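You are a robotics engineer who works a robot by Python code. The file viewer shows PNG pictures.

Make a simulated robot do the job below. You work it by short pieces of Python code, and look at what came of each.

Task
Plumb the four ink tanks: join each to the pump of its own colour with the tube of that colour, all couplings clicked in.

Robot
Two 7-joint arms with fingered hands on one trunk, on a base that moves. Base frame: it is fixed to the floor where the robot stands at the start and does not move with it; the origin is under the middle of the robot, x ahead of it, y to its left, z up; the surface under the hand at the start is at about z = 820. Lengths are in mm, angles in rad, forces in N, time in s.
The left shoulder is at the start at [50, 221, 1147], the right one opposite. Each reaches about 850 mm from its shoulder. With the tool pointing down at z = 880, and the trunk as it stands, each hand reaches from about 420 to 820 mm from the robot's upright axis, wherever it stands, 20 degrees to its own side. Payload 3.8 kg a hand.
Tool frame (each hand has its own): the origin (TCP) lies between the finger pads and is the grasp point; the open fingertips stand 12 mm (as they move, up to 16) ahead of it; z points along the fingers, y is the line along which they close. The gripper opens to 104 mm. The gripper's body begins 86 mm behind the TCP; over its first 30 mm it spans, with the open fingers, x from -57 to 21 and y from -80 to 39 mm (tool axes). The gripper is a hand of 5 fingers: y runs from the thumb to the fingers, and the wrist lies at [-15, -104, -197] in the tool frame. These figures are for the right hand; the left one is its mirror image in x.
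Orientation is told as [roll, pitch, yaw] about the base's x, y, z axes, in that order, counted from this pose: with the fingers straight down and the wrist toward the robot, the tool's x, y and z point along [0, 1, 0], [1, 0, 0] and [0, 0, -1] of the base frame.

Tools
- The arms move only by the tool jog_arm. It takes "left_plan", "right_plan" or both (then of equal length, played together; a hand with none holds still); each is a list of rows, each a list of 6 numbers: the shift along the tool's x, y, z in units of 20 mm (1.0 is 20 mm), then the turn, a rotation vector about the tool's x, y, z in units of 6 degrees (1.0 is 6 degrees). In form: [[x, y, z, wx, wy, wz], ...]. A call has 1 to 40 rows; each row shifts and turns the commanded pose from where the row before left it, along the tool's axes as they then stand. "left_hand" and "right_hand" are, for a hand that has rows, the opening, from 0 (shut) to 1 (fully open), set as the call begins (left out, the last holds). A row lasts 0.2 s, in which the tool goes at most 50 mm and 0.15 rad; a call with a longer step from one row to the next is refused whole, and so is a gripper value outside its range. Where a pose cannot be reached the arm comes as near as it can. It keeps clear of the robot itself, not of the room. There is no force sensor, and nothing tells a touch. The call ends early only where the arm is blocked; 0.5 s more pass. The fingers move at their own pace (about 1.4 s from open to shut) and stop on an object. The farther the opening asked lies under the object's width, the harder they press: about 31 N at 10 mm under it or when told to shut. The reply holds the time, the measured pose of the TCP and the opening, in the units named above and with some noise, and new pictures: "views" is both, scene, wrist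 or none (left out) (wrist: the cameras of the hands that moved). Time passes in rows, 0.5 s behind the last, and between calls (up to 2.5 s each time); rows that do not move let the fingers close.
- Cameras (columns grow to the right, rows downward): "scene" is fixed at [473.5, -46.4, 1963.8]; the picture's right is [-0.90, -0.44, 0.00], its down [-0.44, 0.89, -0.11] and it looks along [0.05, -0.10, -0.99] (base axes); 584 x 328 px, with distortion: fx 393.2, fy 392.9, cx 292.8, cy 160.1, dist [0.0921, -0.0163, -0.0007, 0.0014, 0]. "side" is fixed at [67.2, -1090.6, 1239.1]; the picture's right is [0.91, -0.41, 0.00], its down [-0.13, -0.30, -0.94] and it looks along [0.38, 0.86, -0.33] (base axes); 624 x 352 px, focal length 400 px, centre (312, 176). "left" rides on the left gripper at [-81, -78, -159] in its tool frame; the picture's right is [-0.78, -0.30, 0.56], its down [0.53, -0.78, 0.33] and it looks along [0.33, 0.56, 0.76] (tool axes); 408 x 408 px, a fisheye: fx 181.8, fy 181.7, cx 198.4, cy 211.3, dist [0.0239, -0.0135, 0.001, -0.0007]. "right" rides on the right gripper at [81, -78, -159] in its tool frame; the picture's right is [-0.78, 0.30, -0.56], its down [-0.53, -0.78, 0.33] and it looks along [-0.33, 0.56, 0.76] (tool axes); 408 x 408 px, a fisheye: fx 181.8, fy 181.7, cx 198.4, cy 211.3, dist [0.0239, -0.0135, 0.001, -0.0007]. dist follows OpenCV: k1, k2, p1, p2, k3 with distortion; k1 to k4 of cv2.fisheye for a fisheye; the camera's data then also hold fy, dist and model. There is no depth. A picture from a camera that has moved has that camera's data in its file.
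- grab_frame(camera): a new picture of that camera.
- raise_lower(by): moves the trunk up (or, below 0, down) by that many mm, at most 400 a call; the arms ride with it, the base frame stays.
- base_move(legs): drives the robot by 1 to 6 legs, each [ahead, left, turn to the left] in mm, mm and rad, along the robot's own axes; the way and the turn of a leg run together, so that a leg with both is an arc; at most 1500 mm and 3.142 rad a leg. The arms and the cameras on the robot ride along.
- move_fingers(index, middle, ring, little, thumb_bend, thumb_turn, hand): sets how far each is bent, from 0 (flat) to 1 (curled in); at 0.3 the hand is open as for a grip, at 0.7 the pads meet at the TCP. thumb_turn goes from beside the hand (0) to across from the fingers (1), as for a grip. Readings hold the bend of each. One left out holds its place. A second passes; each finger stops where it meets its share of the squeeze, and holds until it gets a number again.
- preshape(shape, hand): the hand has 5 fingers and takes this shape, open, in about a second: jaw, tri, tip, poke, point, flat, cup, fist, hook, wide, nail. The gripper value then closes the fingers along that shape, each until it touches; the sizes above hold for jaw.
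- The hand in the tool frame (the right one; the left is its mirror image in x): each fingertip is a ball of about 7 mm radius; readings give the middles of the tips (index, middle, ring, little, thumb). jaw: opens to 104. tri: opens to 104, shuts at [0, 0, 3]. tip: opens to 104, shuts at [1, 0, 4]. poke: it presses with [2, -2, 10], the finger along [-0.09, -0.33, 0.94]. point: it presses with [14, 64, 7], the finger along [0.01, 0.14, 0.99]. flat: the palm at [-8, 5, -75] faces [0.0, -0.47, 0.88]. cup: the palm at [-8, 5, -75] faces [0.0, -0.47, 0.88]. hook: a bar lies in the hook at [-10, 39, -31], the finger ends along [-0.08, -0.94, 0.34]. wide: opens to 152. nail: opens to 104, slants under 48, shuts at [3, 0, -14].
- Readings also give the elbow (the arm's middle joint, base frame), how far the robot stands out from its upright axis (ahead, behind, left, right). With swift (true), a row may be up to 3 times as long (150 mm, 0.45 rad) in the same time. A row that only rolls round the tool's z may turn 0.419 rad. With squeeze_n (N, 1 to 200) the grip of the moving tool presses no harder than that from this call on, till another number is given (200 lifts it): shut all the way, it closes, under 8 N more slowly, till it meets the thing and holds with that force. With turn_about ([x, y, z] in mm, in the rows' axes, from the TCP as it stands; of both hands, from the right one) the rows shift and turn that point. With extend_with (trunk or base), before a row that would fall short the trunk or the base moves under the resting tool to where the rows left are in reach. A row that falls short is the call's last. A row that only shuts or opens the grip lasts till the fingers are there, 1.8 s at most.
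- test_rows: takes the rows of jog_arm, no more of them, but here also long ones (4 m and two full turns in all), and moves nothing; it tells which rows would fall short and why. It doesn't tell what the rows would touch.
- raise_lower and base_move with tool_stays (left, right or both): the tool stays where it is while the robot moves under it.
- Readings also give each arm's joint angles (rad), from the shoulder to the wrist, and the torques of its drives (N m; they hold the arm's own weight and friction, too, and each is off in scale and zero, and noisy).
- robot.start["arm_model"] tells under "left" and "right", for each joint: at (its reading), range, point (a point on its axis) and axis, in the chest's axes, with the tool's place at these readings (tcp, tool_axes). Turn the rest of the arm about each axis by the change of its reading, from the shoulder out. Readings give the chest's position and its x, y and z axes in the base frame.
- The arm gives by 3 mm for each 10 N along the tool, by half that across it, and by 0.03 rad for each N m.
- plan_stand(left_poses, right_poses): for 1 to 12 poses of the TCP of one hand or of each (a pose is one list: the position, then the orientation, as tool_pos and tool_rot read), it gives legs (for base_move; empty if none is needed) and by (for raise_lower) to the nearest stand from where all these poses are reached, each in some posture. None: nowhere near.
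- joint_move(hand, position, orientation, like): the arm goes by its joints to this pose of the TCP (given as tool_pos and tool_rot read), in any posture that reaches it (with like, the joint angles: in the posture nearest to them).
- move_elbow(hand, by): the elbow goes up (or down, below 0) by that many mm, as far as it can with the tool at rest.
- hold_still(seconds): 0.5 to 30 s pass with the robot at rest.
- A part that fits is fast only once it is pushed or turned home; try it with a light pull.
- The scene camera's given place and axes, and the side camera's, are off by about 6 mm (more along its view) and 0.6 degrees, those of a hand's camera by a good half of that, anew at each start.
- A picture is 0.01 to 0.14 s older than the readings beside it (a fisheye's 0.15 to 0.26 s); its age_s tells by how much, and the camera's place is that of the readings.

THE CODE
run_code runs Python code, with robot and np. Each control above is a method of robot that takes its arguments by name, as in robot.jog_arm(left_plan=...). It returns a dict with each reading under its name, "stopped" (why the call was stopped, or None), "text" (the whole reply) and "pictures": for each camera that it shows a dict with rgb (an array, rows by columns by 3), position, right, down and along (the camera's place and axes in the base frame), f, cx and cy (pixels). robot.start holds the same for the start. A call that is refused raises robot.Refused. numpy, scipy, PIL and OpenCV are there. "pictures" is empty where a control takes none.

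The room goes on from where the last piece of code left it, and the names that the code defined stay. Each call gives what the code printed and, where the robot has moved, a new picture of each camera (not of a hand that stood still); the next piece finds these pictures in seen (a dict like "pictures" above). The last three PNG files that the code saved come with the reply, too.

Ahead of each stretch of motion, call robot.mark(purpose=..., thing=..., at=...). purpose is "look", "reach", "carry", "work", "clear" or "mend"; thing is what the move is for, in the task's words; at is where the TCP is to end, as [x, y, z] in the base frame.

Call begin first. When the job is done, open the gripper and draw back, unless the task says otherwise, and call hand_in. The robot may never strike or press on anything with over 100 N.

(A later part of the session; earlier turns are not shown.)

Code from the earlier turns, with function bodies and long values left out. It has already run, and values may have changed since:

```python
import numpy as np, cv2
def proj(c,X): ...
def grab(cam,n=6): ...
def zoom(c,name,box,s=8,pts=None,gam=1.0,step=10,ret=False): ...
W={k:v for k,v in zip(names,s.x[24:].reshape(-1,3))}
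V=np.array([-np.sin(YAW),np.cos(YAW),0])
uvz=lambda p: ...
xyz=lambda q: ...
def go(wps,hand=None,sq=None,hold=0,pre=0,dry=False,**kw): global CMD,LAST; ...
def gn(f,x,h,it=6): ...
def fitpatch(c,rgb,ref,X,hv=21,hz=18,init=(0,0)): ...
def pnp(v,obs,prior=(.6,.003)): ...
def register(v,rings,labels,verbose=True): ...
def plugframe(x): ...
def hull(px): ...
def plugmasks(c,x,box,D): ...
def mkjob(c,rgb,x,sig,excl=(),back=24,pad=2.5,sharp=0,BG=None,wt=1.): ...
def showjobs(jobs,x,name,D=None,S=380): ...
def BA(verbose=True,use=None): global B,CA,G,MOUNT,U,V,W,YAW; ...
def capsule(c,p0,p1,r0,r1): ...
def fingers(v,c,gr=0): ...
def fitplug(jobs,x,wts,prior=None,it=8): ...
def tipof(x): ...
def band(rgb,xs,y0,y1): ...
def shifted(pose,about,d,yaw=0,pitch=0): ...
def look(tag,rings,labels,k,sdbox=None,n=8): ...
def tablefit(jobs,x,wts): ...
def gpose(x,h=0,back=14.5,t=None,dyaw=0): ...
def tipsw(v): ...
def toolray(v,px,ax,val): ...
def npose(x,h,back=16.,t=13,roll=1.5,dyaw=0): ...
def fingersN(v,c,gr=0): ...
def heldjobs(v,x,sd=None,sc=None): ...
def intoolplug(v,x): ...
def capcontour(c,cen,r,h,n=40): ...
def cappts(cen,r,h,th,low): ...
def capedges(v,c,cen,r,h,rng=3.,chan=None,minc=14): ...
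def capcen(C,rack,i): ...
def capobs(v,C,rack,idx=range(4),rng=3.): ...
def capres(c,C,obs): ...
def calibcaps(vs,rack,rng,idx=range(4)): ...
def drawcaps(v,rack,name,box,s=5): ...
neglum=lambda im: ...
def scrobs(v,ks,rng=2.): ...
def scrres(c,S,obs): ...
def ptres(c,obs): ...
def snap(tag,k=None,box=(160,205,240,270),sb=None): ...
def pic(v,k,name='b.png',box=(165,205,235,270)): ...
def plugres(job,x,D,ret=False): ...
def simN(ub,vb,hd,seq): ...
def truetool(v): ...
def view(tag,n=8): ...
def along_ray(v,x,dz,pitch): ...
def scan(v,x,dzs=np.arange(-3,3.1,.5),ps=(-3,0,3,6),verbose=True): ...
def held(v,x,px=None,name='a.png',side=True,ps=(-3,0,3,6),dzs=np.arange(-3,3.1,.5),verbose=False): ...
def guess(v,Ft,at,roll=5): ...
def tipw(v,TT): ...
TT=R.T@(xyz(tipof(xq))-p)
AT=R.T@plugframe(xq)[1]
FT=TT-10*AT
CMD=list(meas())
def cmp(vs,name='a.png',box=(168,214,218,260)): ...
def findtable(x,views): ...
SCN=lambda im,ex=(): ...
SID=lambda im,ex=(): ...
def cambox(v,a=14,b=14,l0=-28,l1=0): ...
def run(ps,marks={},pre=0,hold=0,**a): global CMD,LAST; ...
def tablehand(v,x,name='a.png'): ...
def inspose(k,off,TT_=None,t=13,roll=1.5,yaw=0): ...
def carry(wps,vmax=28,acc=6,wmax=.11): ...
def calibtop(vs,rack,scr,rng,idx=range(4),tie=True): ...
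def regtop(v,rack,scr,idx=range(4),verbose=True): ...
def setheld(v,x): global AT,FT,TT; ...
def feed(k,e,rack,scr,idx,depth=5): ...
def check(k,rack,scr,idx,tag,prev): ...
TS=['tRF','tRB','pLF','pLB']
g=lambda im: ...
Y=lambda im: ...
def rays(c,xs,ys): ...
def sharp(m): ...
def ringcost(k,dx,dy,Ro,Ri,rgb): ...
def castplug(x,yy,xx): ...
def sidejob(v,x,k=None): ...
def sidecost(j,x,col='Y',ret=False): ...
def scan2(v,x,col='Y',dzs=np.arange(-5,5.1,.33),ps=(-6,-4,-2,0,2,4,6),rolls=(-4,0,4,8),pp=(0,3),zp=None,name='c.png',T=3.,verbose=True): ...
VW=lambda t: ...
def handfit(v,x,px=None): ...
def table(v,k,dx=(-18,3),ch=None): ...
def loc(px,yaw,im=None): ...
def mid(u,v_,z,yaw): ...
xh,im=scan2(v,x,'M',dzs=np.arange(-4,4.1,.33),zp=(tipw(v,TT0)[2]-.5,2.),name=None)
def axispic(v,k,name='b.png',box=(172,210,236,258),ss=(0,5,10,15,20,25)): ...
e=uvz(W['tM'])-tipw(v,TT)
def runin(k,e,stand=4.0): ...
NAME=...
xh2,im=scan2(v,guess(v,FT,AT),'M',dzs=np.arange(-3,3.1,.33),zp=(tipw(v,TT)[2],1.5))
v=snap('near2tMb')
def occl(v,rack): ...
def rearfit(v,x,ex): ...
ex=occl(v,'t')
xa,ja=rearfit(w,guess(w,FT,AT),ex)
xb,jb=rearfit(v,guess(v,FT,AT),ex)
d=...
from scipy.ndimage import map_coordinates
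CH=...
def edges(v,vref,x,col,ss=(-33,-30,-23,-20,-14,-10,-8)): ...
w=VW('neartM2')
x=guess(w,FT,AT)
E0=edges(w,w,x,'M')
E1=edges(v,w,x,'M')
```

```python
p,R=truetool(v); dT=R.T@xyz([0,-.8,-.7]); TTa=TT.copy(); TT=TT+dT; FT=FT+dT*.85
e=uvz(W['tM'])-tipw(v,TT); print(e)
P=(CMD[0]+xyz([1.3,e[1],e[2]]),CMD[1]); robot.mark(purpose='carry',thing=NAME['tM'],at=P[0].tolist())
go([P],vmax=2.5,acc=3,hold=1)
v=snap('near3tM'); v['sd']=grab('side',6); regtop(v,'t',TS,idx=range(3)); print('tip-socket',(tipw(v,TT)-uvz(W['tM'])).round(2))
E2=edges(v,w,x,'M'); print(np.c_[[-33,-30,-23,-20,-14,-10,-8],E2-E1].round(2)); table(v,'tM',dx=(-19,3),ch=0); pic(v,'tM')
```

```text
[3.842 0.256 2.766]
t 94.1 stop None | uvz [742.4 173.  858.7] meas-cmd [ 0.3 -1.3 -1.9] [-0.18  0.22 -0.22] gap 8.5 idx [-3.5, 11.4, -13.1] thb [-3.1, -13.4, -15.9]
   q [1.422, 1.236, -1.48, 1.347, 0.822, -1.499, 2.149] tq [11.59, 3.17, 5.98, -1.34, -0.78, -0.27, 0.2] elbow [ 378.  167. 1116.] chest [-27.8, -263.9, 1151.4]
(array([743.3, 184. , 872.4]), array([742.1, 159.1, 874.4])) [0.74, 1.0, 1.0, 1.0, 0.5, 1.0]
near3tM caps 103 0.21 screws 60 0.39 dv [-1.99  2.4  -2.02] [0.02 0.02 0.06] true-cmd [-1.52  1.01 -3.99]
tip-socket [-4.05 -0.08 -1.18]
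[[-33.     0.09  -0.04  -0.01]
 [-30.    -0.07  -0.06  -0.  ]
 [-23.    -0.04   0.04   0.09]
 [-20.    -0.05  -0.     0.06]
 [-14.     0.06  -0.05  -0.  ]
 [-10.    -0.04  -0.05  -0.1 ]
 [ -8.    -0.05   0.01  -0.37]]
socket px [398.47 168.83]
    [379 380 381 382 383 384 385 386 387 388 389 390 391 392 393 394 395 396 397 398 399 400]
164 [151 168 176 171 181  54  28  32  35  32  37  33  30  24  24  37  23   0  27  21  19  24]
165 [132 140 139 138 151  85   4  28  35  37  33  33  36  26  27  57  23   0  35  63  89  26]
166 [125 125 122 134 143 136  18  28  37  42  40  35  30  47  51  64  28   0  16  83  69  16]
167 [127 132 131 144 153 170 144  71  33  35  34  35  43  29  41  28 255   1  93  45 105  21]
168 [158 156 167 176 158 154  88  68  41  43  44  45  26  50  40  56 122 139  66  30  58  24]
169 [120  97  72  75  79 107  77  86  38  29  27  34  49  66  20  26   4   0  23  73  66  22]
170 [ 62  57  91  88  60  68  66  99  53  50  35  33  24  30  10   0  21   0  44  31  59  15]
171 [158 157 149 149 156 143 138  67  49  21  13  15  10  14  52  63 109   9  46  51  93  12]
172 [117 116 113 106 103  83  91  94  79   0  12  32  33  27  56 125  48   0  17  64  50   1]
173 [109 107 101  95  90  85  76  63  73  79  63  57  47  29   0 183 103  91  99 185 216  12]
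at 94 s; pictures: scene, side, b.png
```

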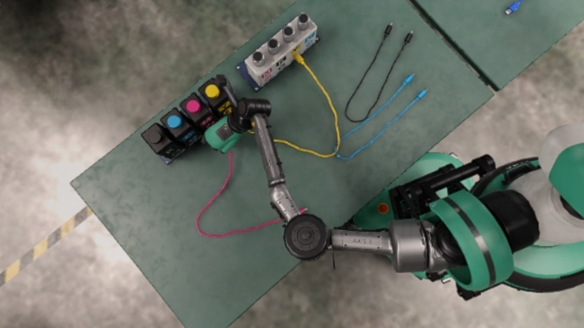

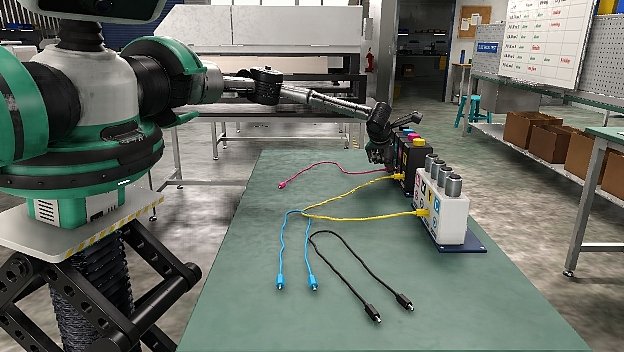

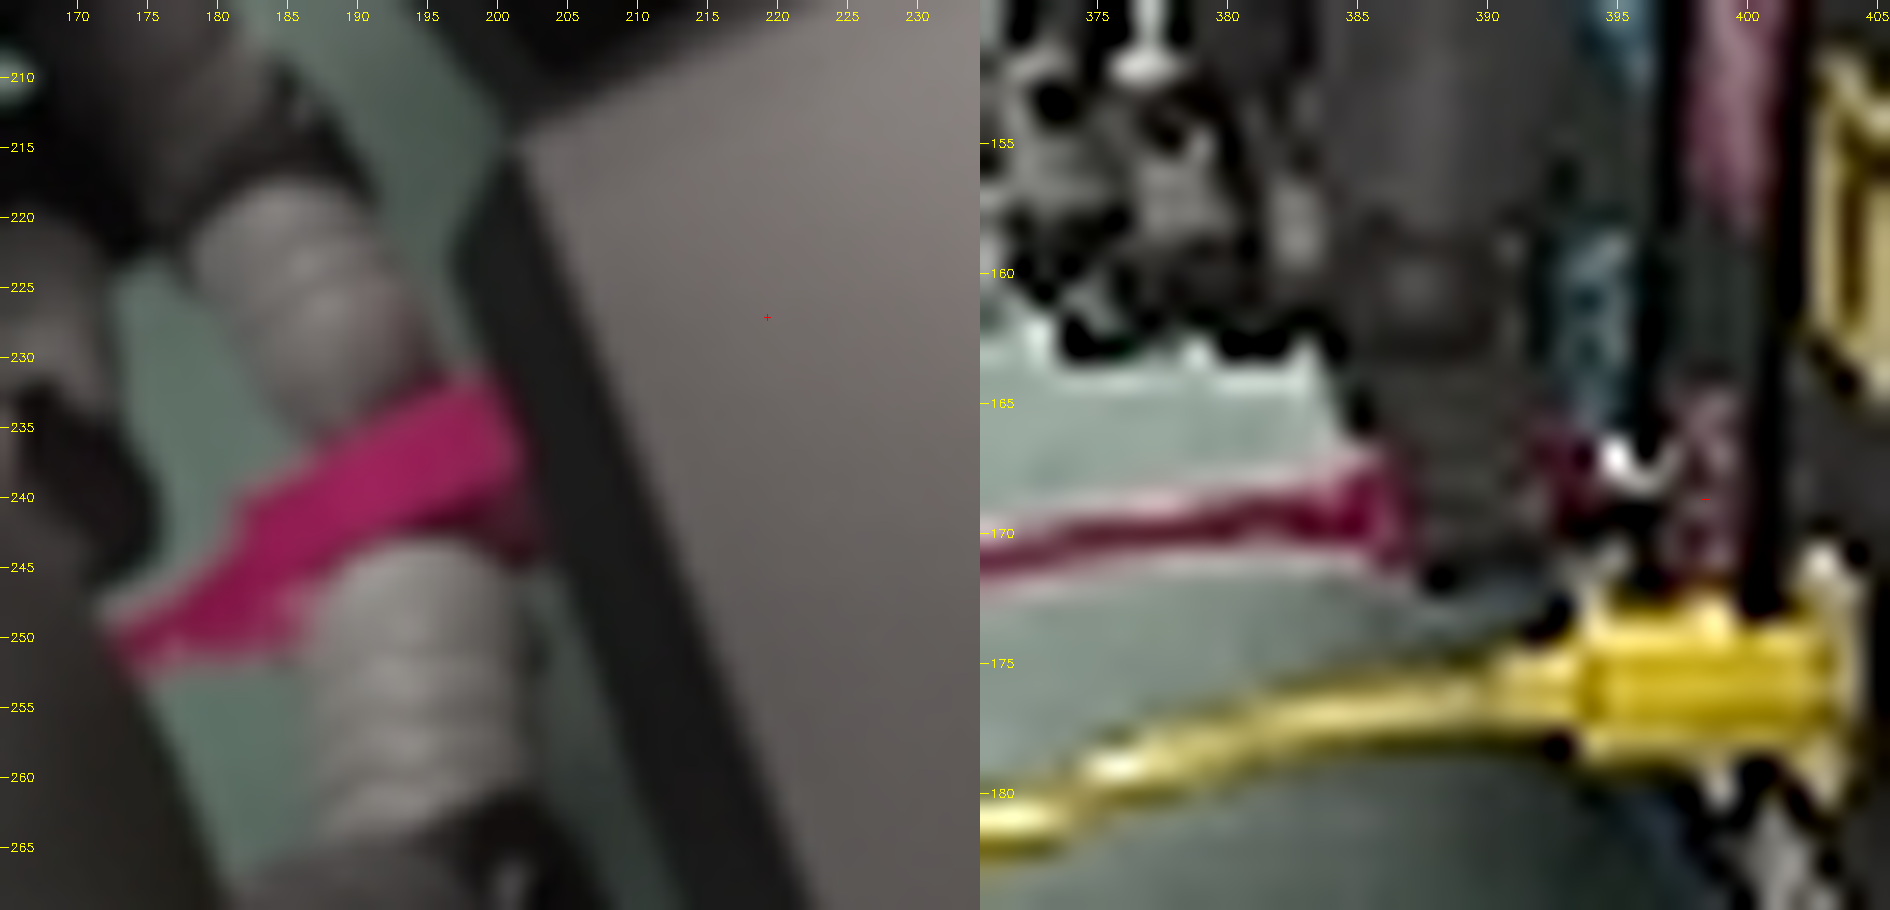

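```python
v=snap('near3tMb'); regtop(v,'t',TS,idx=range(3)); print('tip-socket',(tipw(v,TT)-uvz(W['tM'])).round(2))
p,R=truetool(v); dT=R.T@xyz([1.5,-.88,1.7]); TT=TT+dT; FT=FT+dT
print('tip-socket',(tipw(v,TT)-uvz(W['tM'])).round(2))
P=(CMD[0]+xyz([.5,.87,-1.3]),CMD[1]); robot.mark(purpose='work',thing=NAME['tM'],at=P[0].tolist())
go([P],vmax=2.5,acc=3,hold=1)
v=snap('near4tM'); v['sd']=grab('side',6); regtop(v,'t',TS,idx=range(3)); print('tip-socket',(tipw(v,TT)-uvz(W['tM'])).round(2))
E3=edges(v,w,x,'M'); print(np.c_[[-33,-30,-23,-20,-14,-10,-8],E3-E1].round(2)); table(v,'tM',dx=(-19,3),ch=0); pic(v,'tM')
```

```text
(array([743.3, 184. , 872.4]), array([742.1, 159.1, 874.4])) [0.74, 1.0, 1.0, 1.0, 0.5, 1.0]
near3tMb caps 103 0.24 screws 57 0.38 dv [-1.99  2.4  -2.02] [0.02 0.01 0.05] true-cmd [-1.5   0.99 -4.  ]
tip-socket [-4.04 -0.1  -1.19]
tip-socket [-2.54 -0.98  0.51]
t 95.0 stop None | uvz [743.3 173.6 857.7] meas-cmd [ 0.7 -1.6 -1.6] [-0.18  0.22 -0.22] gap 8.5 idx [-3.5, 11.4, -13.1] thb [-3.1, -13.4, -15.9]
   q [1.422, 1.232, -1.48, 1.339, 0.822, -1.494, 2.145] tq [10.74, 2.96, 5.97, -2.29, -0.77, 0.0, 0.2] elbow [ 374.  166. 1111.] chest [-27.8, -263.9, 1151.4]
(array([743.9, 185.1, 872.2]), array([742.8, 160.2, 874.3])) [0.74, 1.0, 1.0, 1.0, 0.5, 1.0]
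near4tM caps 100 0.28 screws 49 0.44 dv [-1.41  2.19 -1.57] [ 0.04 -0.03  0.03] true-cmd [-0.62  1.06 -2.42]
tip-socket [-1.16 -0.05  0.82]
[[-33.     0.02  -0.03   0.04]
 [-30.     0.1    0.04   0.05]
 [-23.    -0.03   0.05  -0.06]
 [-20.    -0.08   0.01   0.05]
 [-14.     0.04  -0.12   0.05]
 [-10.     0.08   0.03   0.46]
 [ -8.     0.26  -0.35   0.81]]
socket px [398.47 168.83]
    [379 380 381 382 383 384 385 386 387 388 389 390 391 392 393 394 395 396 397 398 399 400]
164 [148 154 171 168 170 138  25  36  36  37  41  39  30  16  24  39  24   0  29  23  19  28]
165 [131 141 142 140 145 147   0  41  36  39  40  38  35  38  27  61  26   0  38  69  89  26]
166 [135 120 123 123 140 153  35  60  34  47  46  42  33  38  34  63  35   0  12  87  74  18]
167 [136 125 132 130 148 161 166 180  37  40  43  39  45  35  31  16 134 166  51  34 106  22]
168 [150 154 152 162 183 199 128  86  50  53  54  51  39  31  25  19  84  92  94  38  59  25]
169 [113 100  77  88  70 102 108  87  59  49  35  34  38  48  31  14   9   0  24  43  71  23]
170 [ 98  90  83 109  58  67  89  82  81  55  32  36  24  29  32   0  19   0  45  26  59  15]
171 [143 151 139 139 148 138 146  71  64  36  27  15  16  15  10  70 111   9  45  49  93  11]
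172 [123 111 110 103  99  82  85 115  90   4  25  45  30  40  63 134  53   0  18  62  50   1]
173 [109 102 100  95  90  85  78  61  69  76  65  62  44  21   1 178  95  80  89 169 216  12]
at 95 s; pictures: scene, side, b.png
```

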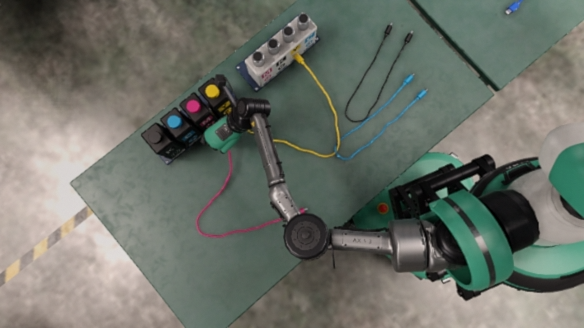

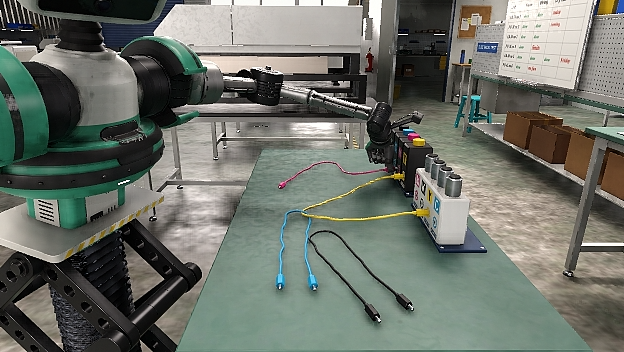

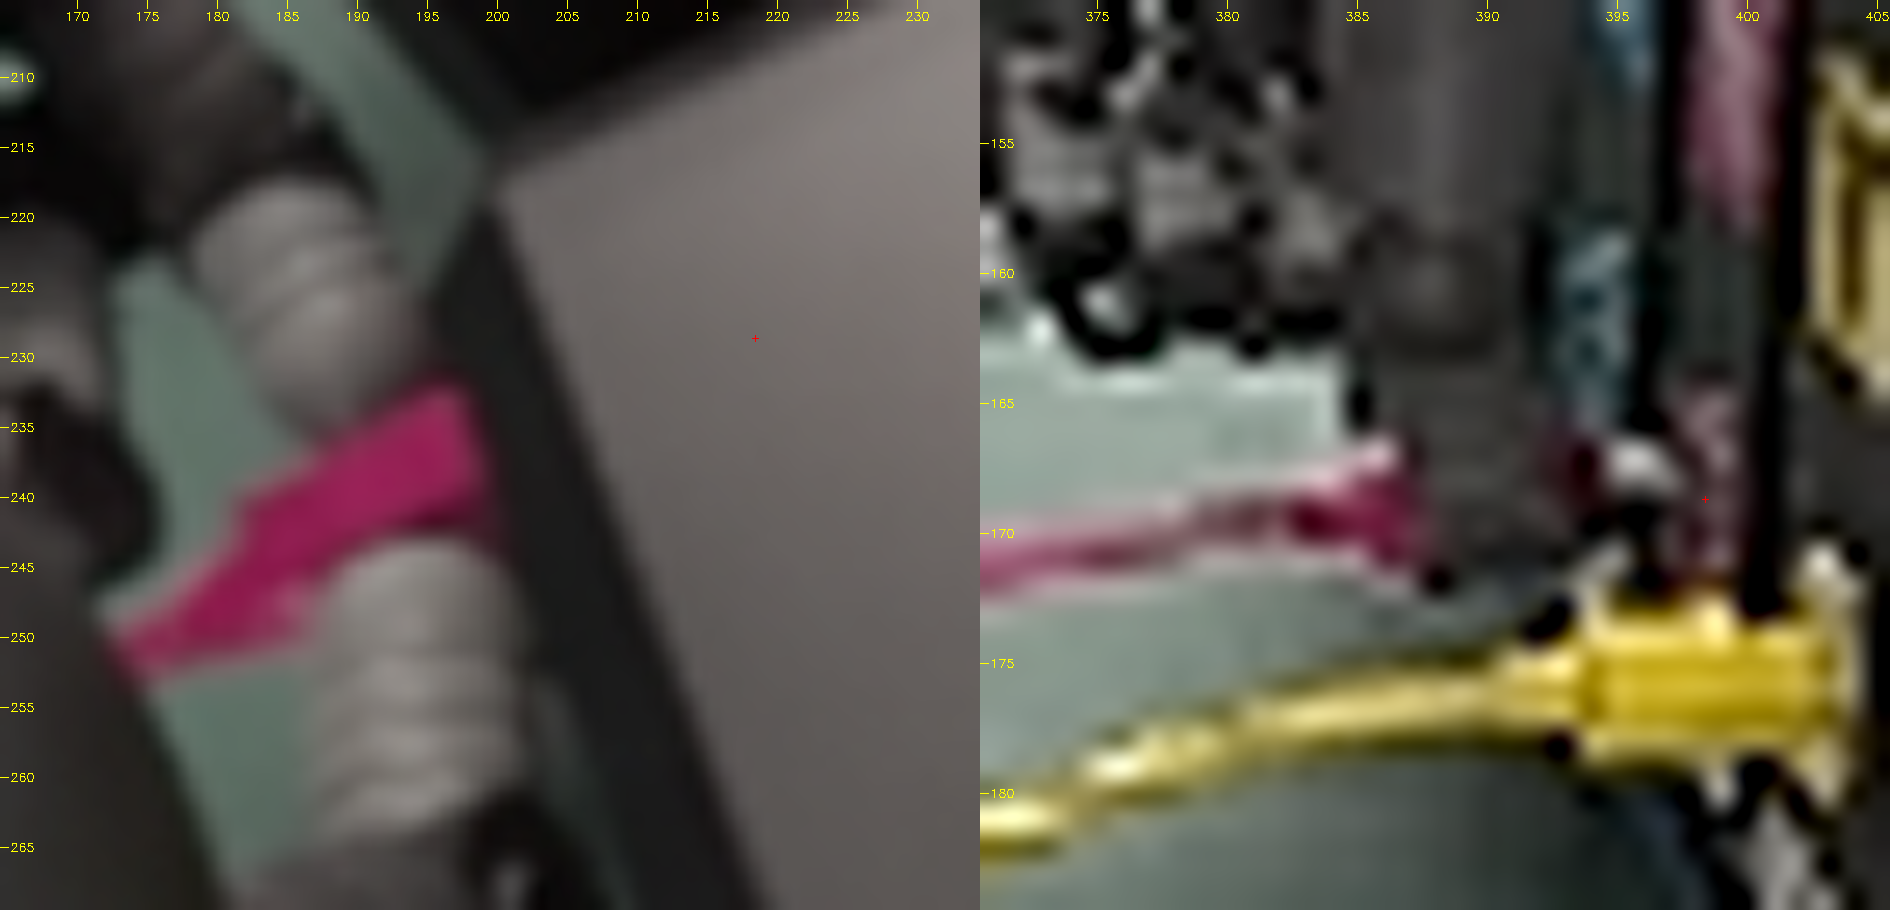

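```python
p,R=truetool(v); dT=R.T@xyz([0,-1.58,3.1]); TT=TT+dT; FT=FT+dT*.7
e=uvz(W['tM'])-tipw(v,TT); print(e)
P=(CMD[0]+xyz([-.5,e[1],e[2]]),CMD[1]); robot.mark(purpose='work',thing=NAME['tM'],at=P[0].tolist())
go([P],vmax=2.5,acc=3,hold=1)
v=snap('near5tM'); v['sd']=grab('side',6); regtop(v,'t',TS,idx=range(3)); print('tip-socket',(tipw(v,TT)-uvz(W['tM'])).round(2))
E3=edges(v,w,x,'M'); print(np.c_[[-33,-30,-23,-20,-14,-10,-8],E3-E1].round(2)); table(v,'tM',dx=(-19,3),ch=0); pic(v,'tM')
```

```text
[ 1.161  1.629 -3.923]
t 95.9 stop None | uvz [742.3 176.5 853.2] meas-cmd [ 0.2 -0.3 -2.2] [-0.07  0.22 -0.22] gap 8.5 idx [-3.5, 11.4, -13.1] thb [-3.1, -13.4, -15.9]
   q [1.415, 1.232, -1.482, 1.333, 0.822, -1.485, 2.147] tq [10.68, 3.81, 5.8, -1.07, -0.78, -0.14, 0.19] elbow [ 378.  164. 1112.] chest [-27.7, -263.9, 1151.4]
(array([742.9, 187.3, 868.1]), array([741.8, 162.5, 870.1])) [0.74, 1.0, 1.0, 1.0, 0.5, 1.0]
near5tM caps 104 0.26 screws 33 0.4 dv [-0.75  1.89 -1.02] [ 0.   -0.03  0.03] true-cmd [-0.44  1.33 -2.15]
tip-socket [-1.47  0.29  0.24]
[[-33.    -0.21  -0.08  -0.21]
 [-30.     0.    -0.07  -0.04]
 [-23.    -0.02   0.09  -0.07]
 [-20.    -0.06   0.02   0.03]
 [-14.    -0.02  -0.1   -0.03]
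 [-10.     0.21   0.06   0.31]
 [ -8.     0.17  -0.28   3.32]]
socket px [398.47 168.83]
    [379 380 381 382 383 384 385 386 387 388 389 390 391 392 393 394 395 396 397 398 399 400]
164 [152   0   0   0  66   0  16  19  16  16  13  21  28   0  29  40  16   0  28  21  19  25]
165 [159 175 177 179 192  57  16  36  34  31  35  30  25   7  24  56  20   0  35  65  87  25]
166 [141 137 135 135 152  83   2  34  38  36  32  29  27  28   9  60  42   0  22  83  69  17]
167 [135 126 127 126 144 167  21  28  38  42  40  34  21  39  40  55  14   0  26  55 102  21]
168 [141 130 131 134 149 164 153 117  31  32  33  29  31  15  22  17  74 122  93  42  62  23]
169 [146 156 156 167 193 198  95  54  38  37  33  28  23  30  25  23  44  37   5  35  69  21]
170 [175 126  94 100  60  85  63  73  41  23  24  21  25  48  19  18   8   0  33  25  58  15]
171 [109 102  94 124  92  98  98 103  69  63  44  38  28  29  18  38 120   6  43  48  86  12]
172 [158 160 156 150 146 141 119  80  57  19   9   7   1   6   4  89  58   0  16  56  48   1]
173 [114 111 107 106 100  83  84  92  86   0  13  34  43  39   1 190 102  88  97 177 215  12]
at 96 s; pictures: scene, left, side, b.png
```

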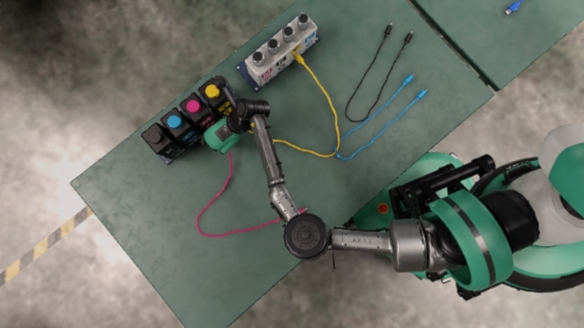

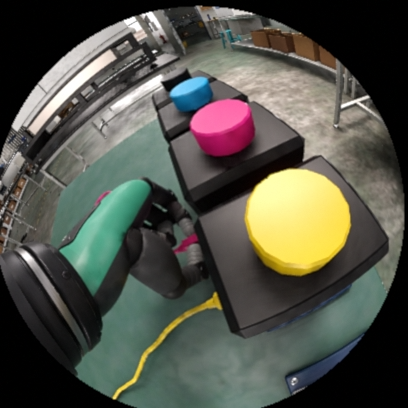

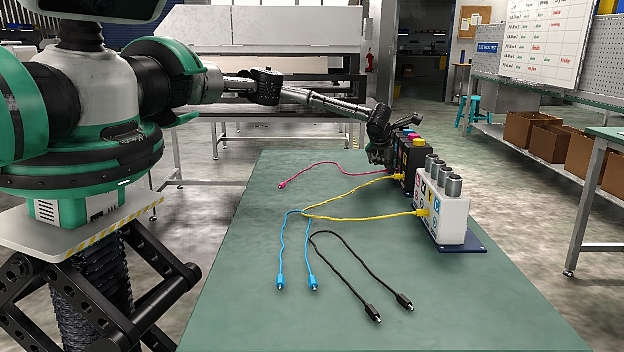

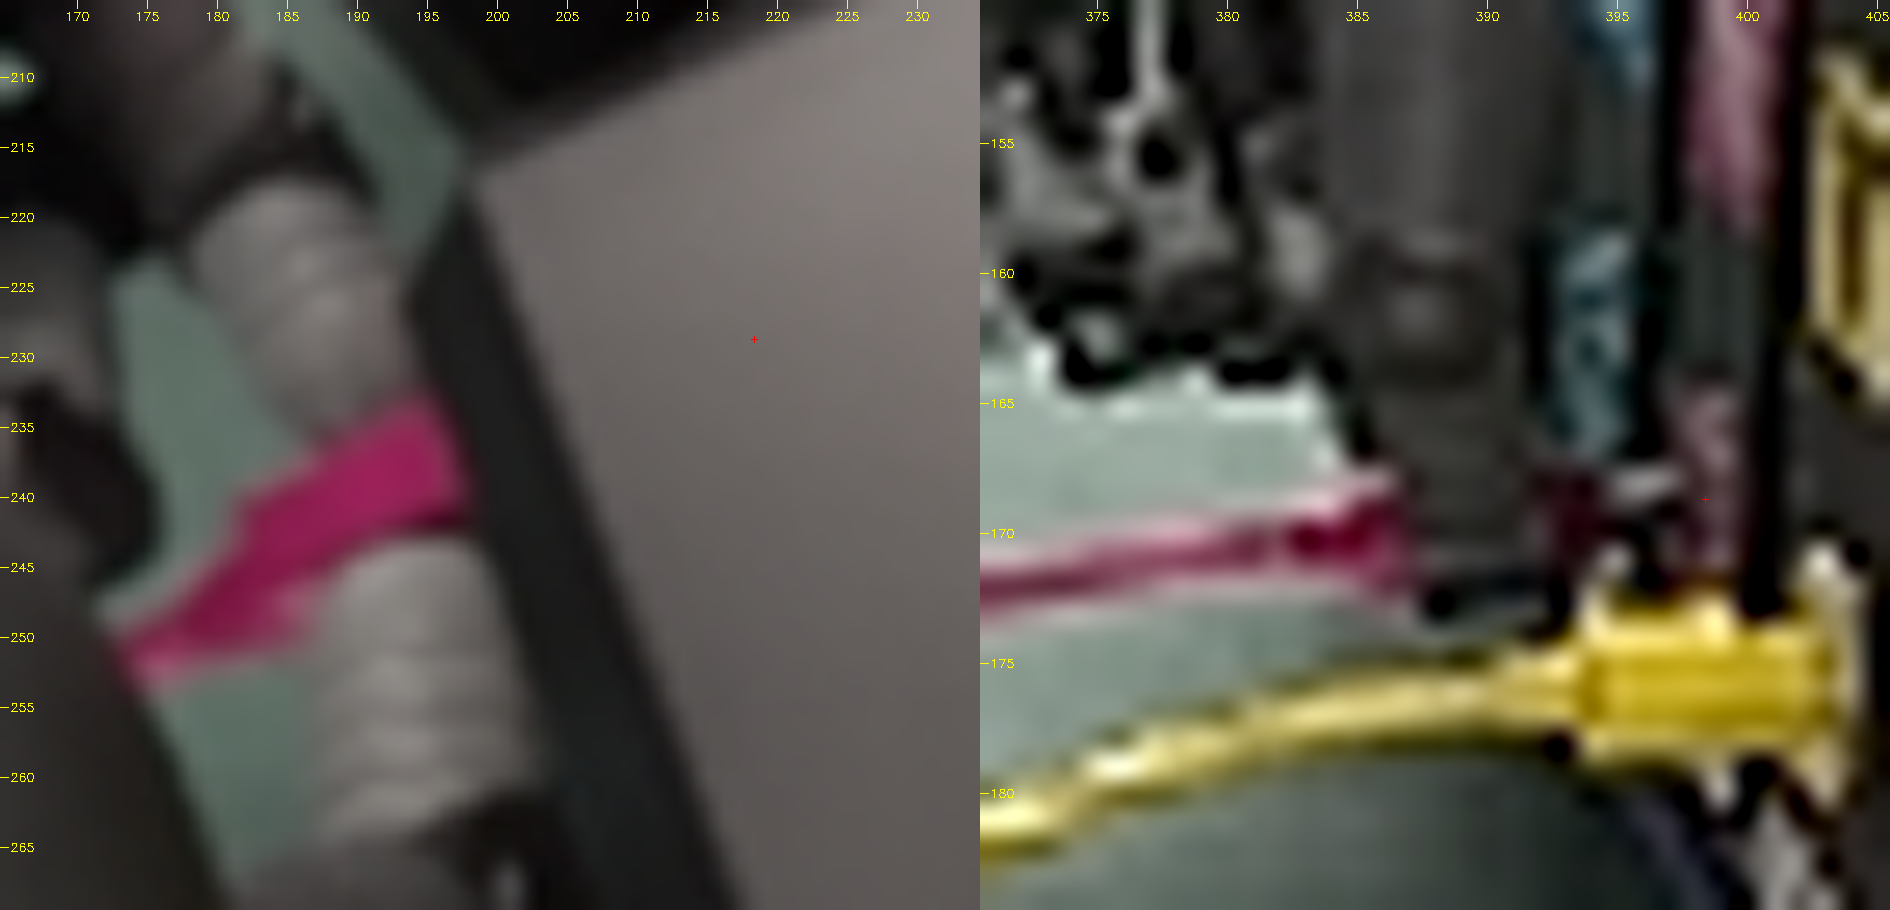

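```python
P1=(CMD[0]+xyz([1.2,-.2,-.1]),CMD[1]); P2=(CMD[0]+xyz([5.5,-.2,0]),CMD[1])
robot.mark(purpose='work',thing=NAME['tM'],at=P2[0].tolist())
go([P1,P2],vmax=2.0,acc=2,hold=1)
v=check('tM','t',TS,range(3),'fedtM',[VW('near5tM')]); table(v,'tM',dx=(-19,3),ch=0)
```

```text
t 97.0 stop None | uvz [746.9 177.8 854.7] meas-cmd [-0.7  1.1 -0.7] [-0.18  0.22 -0.11] gap 8.6 idx [-3.5, 11.4, -13.1] thb [-3.1, -13.4, -15.9]
   q [1.415, 1.218, -1.478, 1.309, 0.82, -1.482, 2.138] tq [11.81, 3.23, 6.27, -1.12, -0.79, 0.22, 0.26] elbow [ 380.  159. 1111.] chest [-27.9, -263.7, 1151.4]
(array([747.5, 188.2, 868.3]), array([746.4, 163.3, 870.4])) [0.74, 1.0, 1.0, 1.0, 0.5, 1.0]
fedtM caps 93 0.36 screws 33 0.15 dv [-1.31  1.19 -1.77] [ 0.01 -0.    0.02] true-cmd [-1.95  1.66 -2.65]
tip-socket (if no slip) [ 2.52  0.44 -0.25]
socket px [398.47 168.83]
    [379 380 381 382 383 384 385 386 387 388 389 390 391 392 393 394 395 396 397 398 399 400]
164 [110 140  41   0   0  43 200  22  23  19  18  16  16  21  41  31  23   0  26  20  17  21]
165 [154 157 131 176 174 176  92  19  44  35  23  29  33  20  41  27  24   0  33  62  78  20]
166 [133 135 134 133 132 141 118   7  23  35  37  38  33  34  29  63  43   0  20  79  64  16]
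167 [133 134 135 124 124 135 163  41  80  32  44  44  40  33  50   3  13   0  40  52  93  18]
168 [135 136 136 124 127 140 157 162 219  29  37  40  29  40  45  22  24   2   1  29  59  23]
169 [135 139 146 154 156 175 129 139 110  41  41  40  34  30  39  25  26  58  43  28  66  20]
170 [200 168 138 136 120  77 112 133 128  69  35  31  26  38  55  27  14   8  29  17  56  12]
171 [106  95  77  76  77  92 117 121  99  86  66  50  40  33  29  12   0  15  37  50  82  10]
172 [126 122 136 145 134 124 122 134  63  33  28  19  13  17   6  37  36   0  11  52  46   3]
173 [125 121 112  96  94  94  82  79 104  79   0   4  24   9   2 185  93  73  79 152 205  44]
at 97 s; pictures: scene, left, side, b.png, a.png
```

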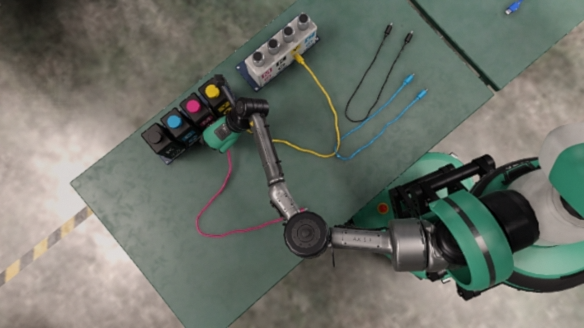

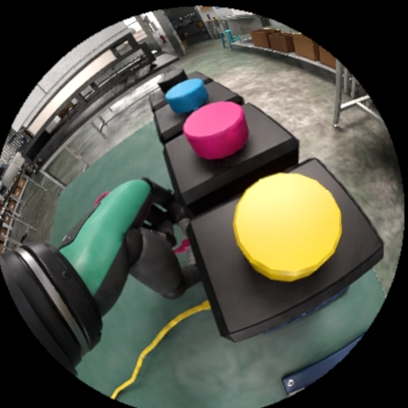

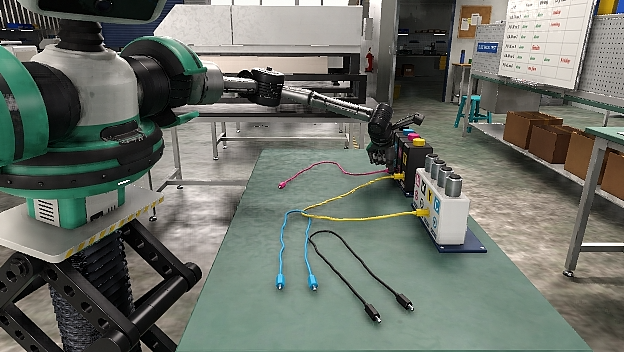

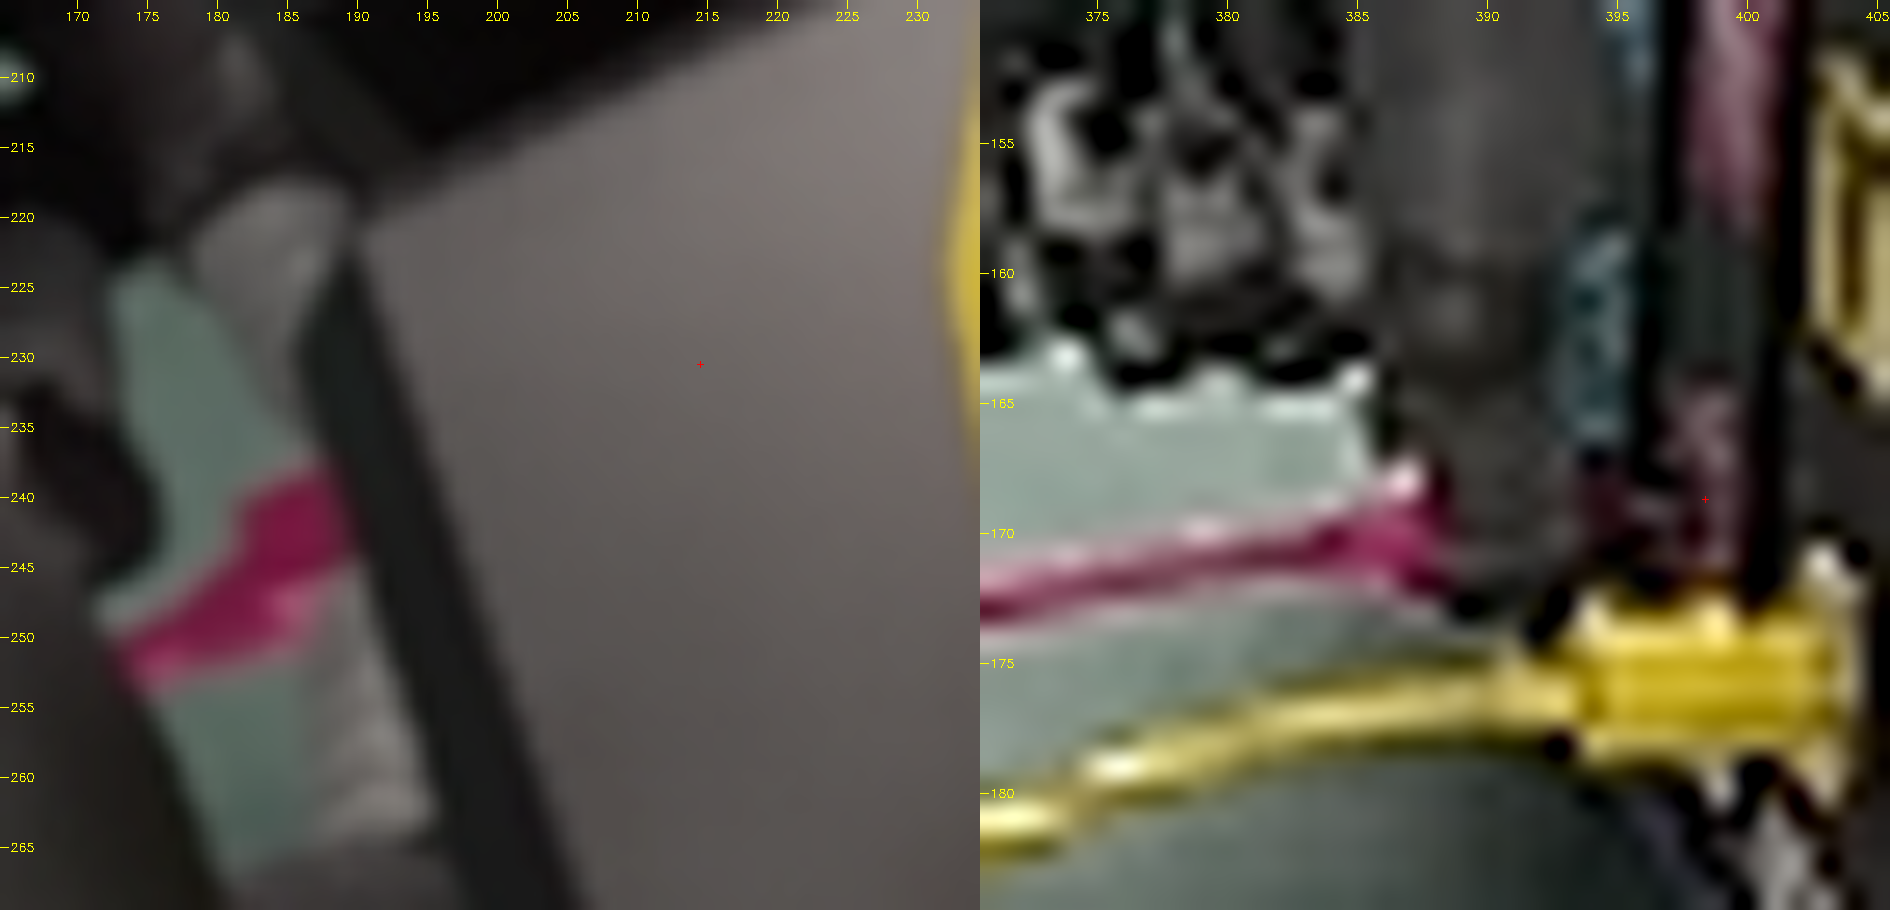

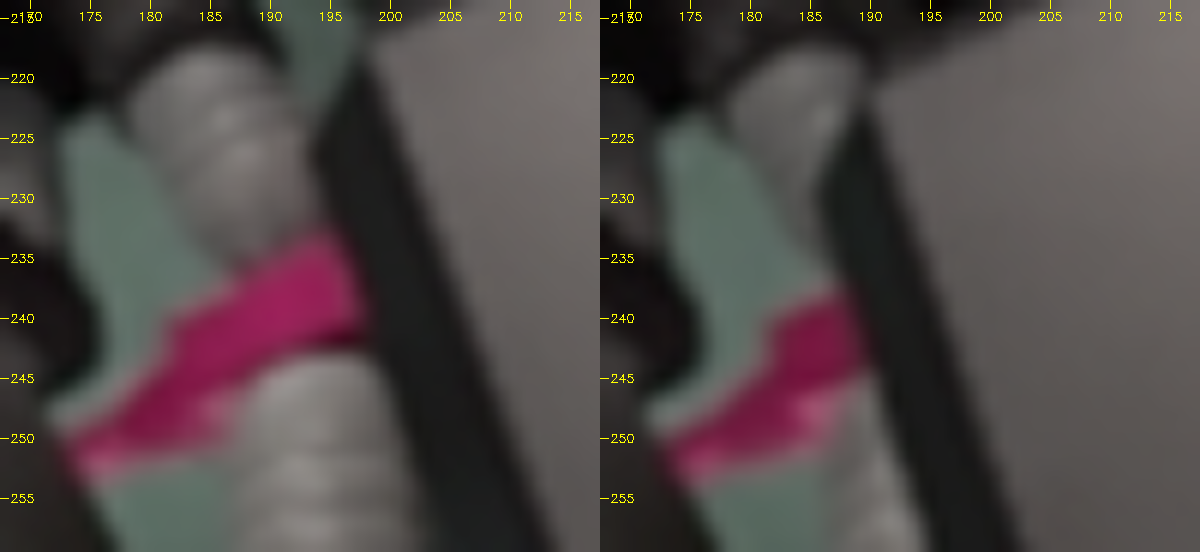

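```python
P1=(CMD[0]+xyz([3,0,1.0]),CMD[1]); P2=(CMD[0]+xyz([8,-.2,1.6]),CMD[1])
robot.mark(purpose='work',thing=NAME['tM'],at=P2[0].tolist())
go([P1,P2],vmax=2.5,acc=2.5,hold=1,pre=1,hand=0.0,sq=22)
v=check('tM','t',TS,range(3),'in2tM',[VW('fedtM')]); table(v,'tM',dx=(-19,3),ch=0)
```

```text
t 98.6 stop None | uvz [752.5 176.8 856.7] meas-cmd [-3.1  0.4 -0.3] [-0.07  0.11 -0.11] gap 6.7 idx [-3.8, 9.9, -12.6] thb [-0.1, -13.1, -14.6]
   q [1.421, 1.196, -1.473, 1.269, 0.819, -1.477, 2.121] tq [13.0, 2.86, 6.46, -1.23, -1.24, 0.88, 0.45] elbow [ 384.  157. 1107.] chest [-28.7, -264.1, 1150.9]
(array([753.6, 186.3, 869.6]), array([749.5, 163.3, 870.1])) [0.74, 1.0, 1.0, 1.0, 0.5, 1.0]
in2tM caps 92 0.24 screws 35 0.24 dv [-0.58  2.14 -0.9 ] [ 0.02 -0.03  0.03] true-cmd [-3.45  2.47 -1.68]
tip-socket (if no slip) [8.99 1.04 2.37]
socket px [398.47 168.83]
    [379 380 381 382 383 384 385 386 387 388 389 390 391 392 393 394 395 396 397 398 399 400]
164 [118 146 170 168 148 113 148 167 182  60  16  23  22  24  36  32  23   2  24  16  16  18]
165 [148 144 141 142 145 147 140 135 138  23  20  36  38  36  31  33  30   0  31  57  67  20]
166 [136 131 131 114 119 117 117 143  68  23  22  43  53  43  38  30  26   0  22  70  57  14]
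167 [135 135 138 120 123 123 128 149 153 143  33  37  36  36  30  31  12  16  39  49  82  16]
168 [141 141 147 155 142 153 163 165 152  68  50  46  43  39  36  30  51  46  12  18  58  19]
169 [172 176 136 118 114  97  48  45  63  60  63  39  29  28  24  38  51  45  77  32  65  20]
170 [111 103  90  79  75  73  65  93  94  66  67  59  48  45  46  44  40  34  36  14  56  10]
171 [124 151 143 158 157 142 116 118 120  66  65  38  27  22  16   7  10  25  45  46  80   8]
172 [129 123 114 108 103  94  95  87  95 103  75  13   6  14   2  75  55   2  14  61  50   2]
173 [108 105 101  95  89  84  69  61  66  60  68  57  55  29   0 206  96  67  76 147 206  11]
at 99 s; pictures: scene, left, side, b.png, a.png
```

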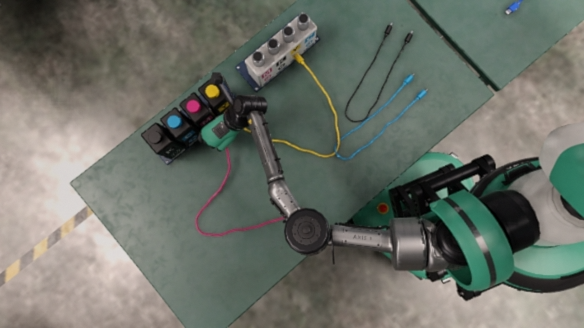

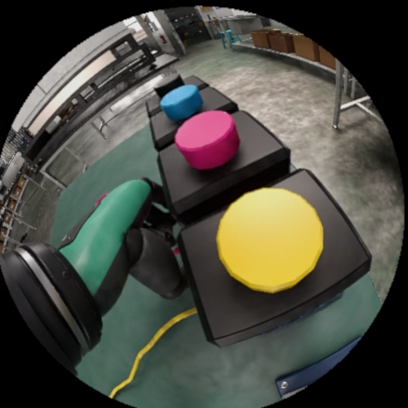

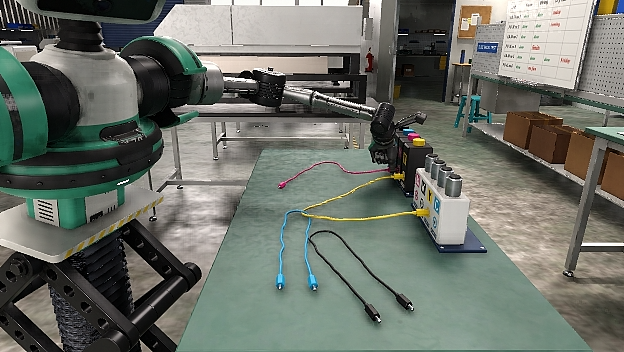

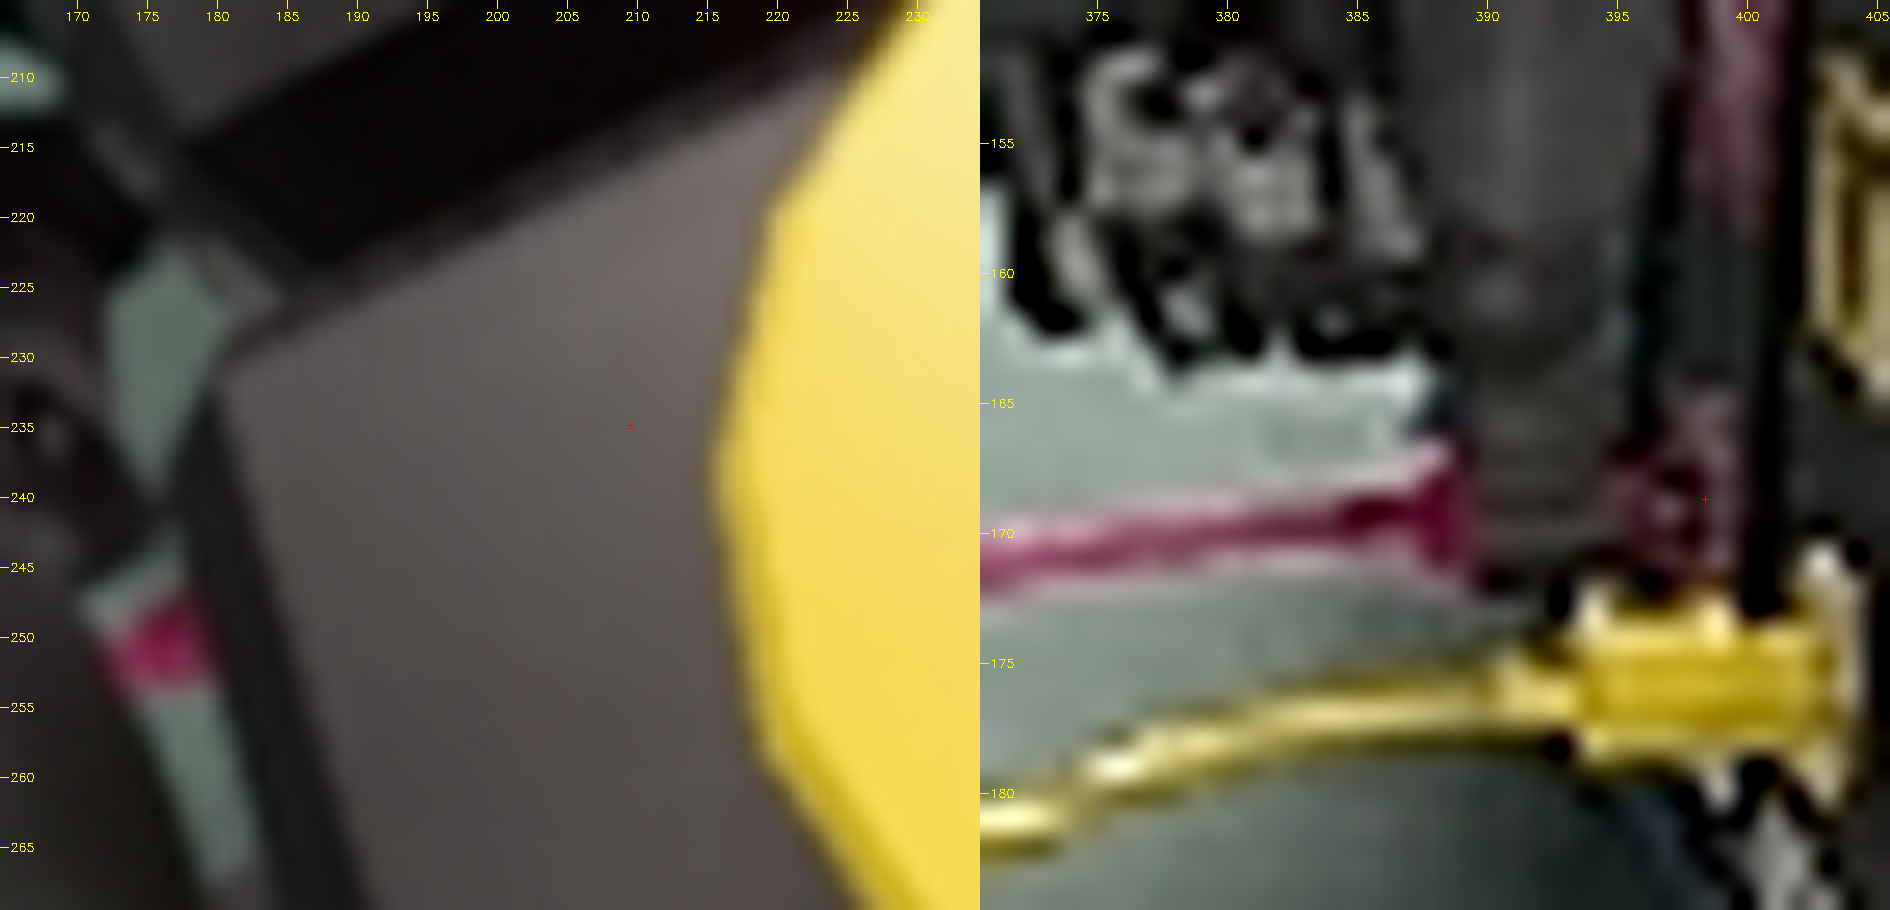

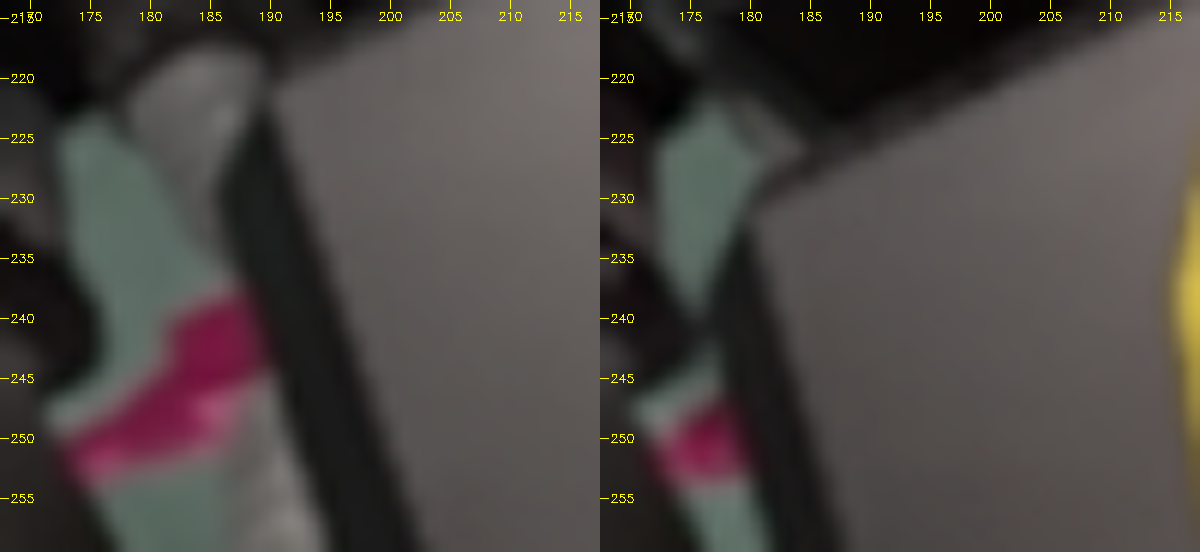

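```python
P2=(CMD[0]+xyz([8,-.8,.2]),CMD[1])
robot.mark(purpose='work',thing=NAME['tM'],at=P2[0].tolist())
go([P2],vmax=2.5,acc=2.5,hold=1,hand=0.0,sq=25)
v=check('tM','t',TS,range(3),'in3tM',[VW('in2tM')]); table(v,'tM',dx=(-19,3),ch=0)
```

```text
t 99.9 stop None | uvz [759.4 176.8 856.8] meas-cmd [-4.2  1.2 -0.4] [-0.07  0.11  0.06] gap 6.7 idx [-3.8, 9.9, -12.6] thb [-1.5, -13.8, -14.2]
   q [1.422, 1.166, -1.47, 1.223, 0.815, -1.473, 2.108] tq [14.14, 0.11, 7.01, -1.93, -1.45, 1.97, 0.51] elbow [ 392.  153. 1105.] chest [-30.1, -262.8, 1150.7]
(array([760.2, 186.2, 870.7]), array([757.6, 162.4, 871.1])) [0.74, 1.0, 1.0, 1.0, 0.5, 1.0]
in3tM caps 88 0.27 screws 33 0.5 dv [-1.27  1.7  -1.39] [-0.04 -0.04  0.05] true-cmd [-5.49  2.53 -1.35]
tip-socket (if no slip) [14.95  0.38  2.91]
socket px [398.47 168.83]
    [379 380 381 382 383 384 385 386 387 388 389 390 391 392 393 394 395 396 397 398 399 400]
164 [166  68 116 170 158 158 140 102 169 172 118   7  40  38  34  39  46  47  30   7  11  14]
165 [141 150 152 144 141 138 138 138 121 101 103  12  34  47  53  51  50  44  26  31  40  15]
166 [135 128 121 120 122 119 118 141  63   0  89 132  26  40  50  53  56  48  26  39  34  12]
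167 [135 132 127 129 129 126 127 144 148   7  47 115  43  47  48  40  41  33  35   0  50  13]
168 [144 144 155 157 158 160 163 176 169  68  58  66  66  47  46  45  44  28  29   1  31  14]
169 [162 136 116  84  84  85  52  58  76  91 102  89  79  42  36  32  29  22  56   1  47  14]
170 [ 74  57  57  56  57  91  82  89  67  80 100  93  89  50  53  35  38  34  37  13  35   8]
171 [141 139 150 146 146 128 114 117 111 112  87  83  81  62  31  15  17   7   8   7  53   4]
172 [120 115 111 106  99  92  88  77  77  57  61  69  81  24   6   0   5   4  16  81  26   4]
173 [105 102  97  96  87  83  67  56  59  57  57  55  62  41   0 139  68  49  58 121 212  12]
at 100 s; pictures: scene, left, side, b.png, a.png
```

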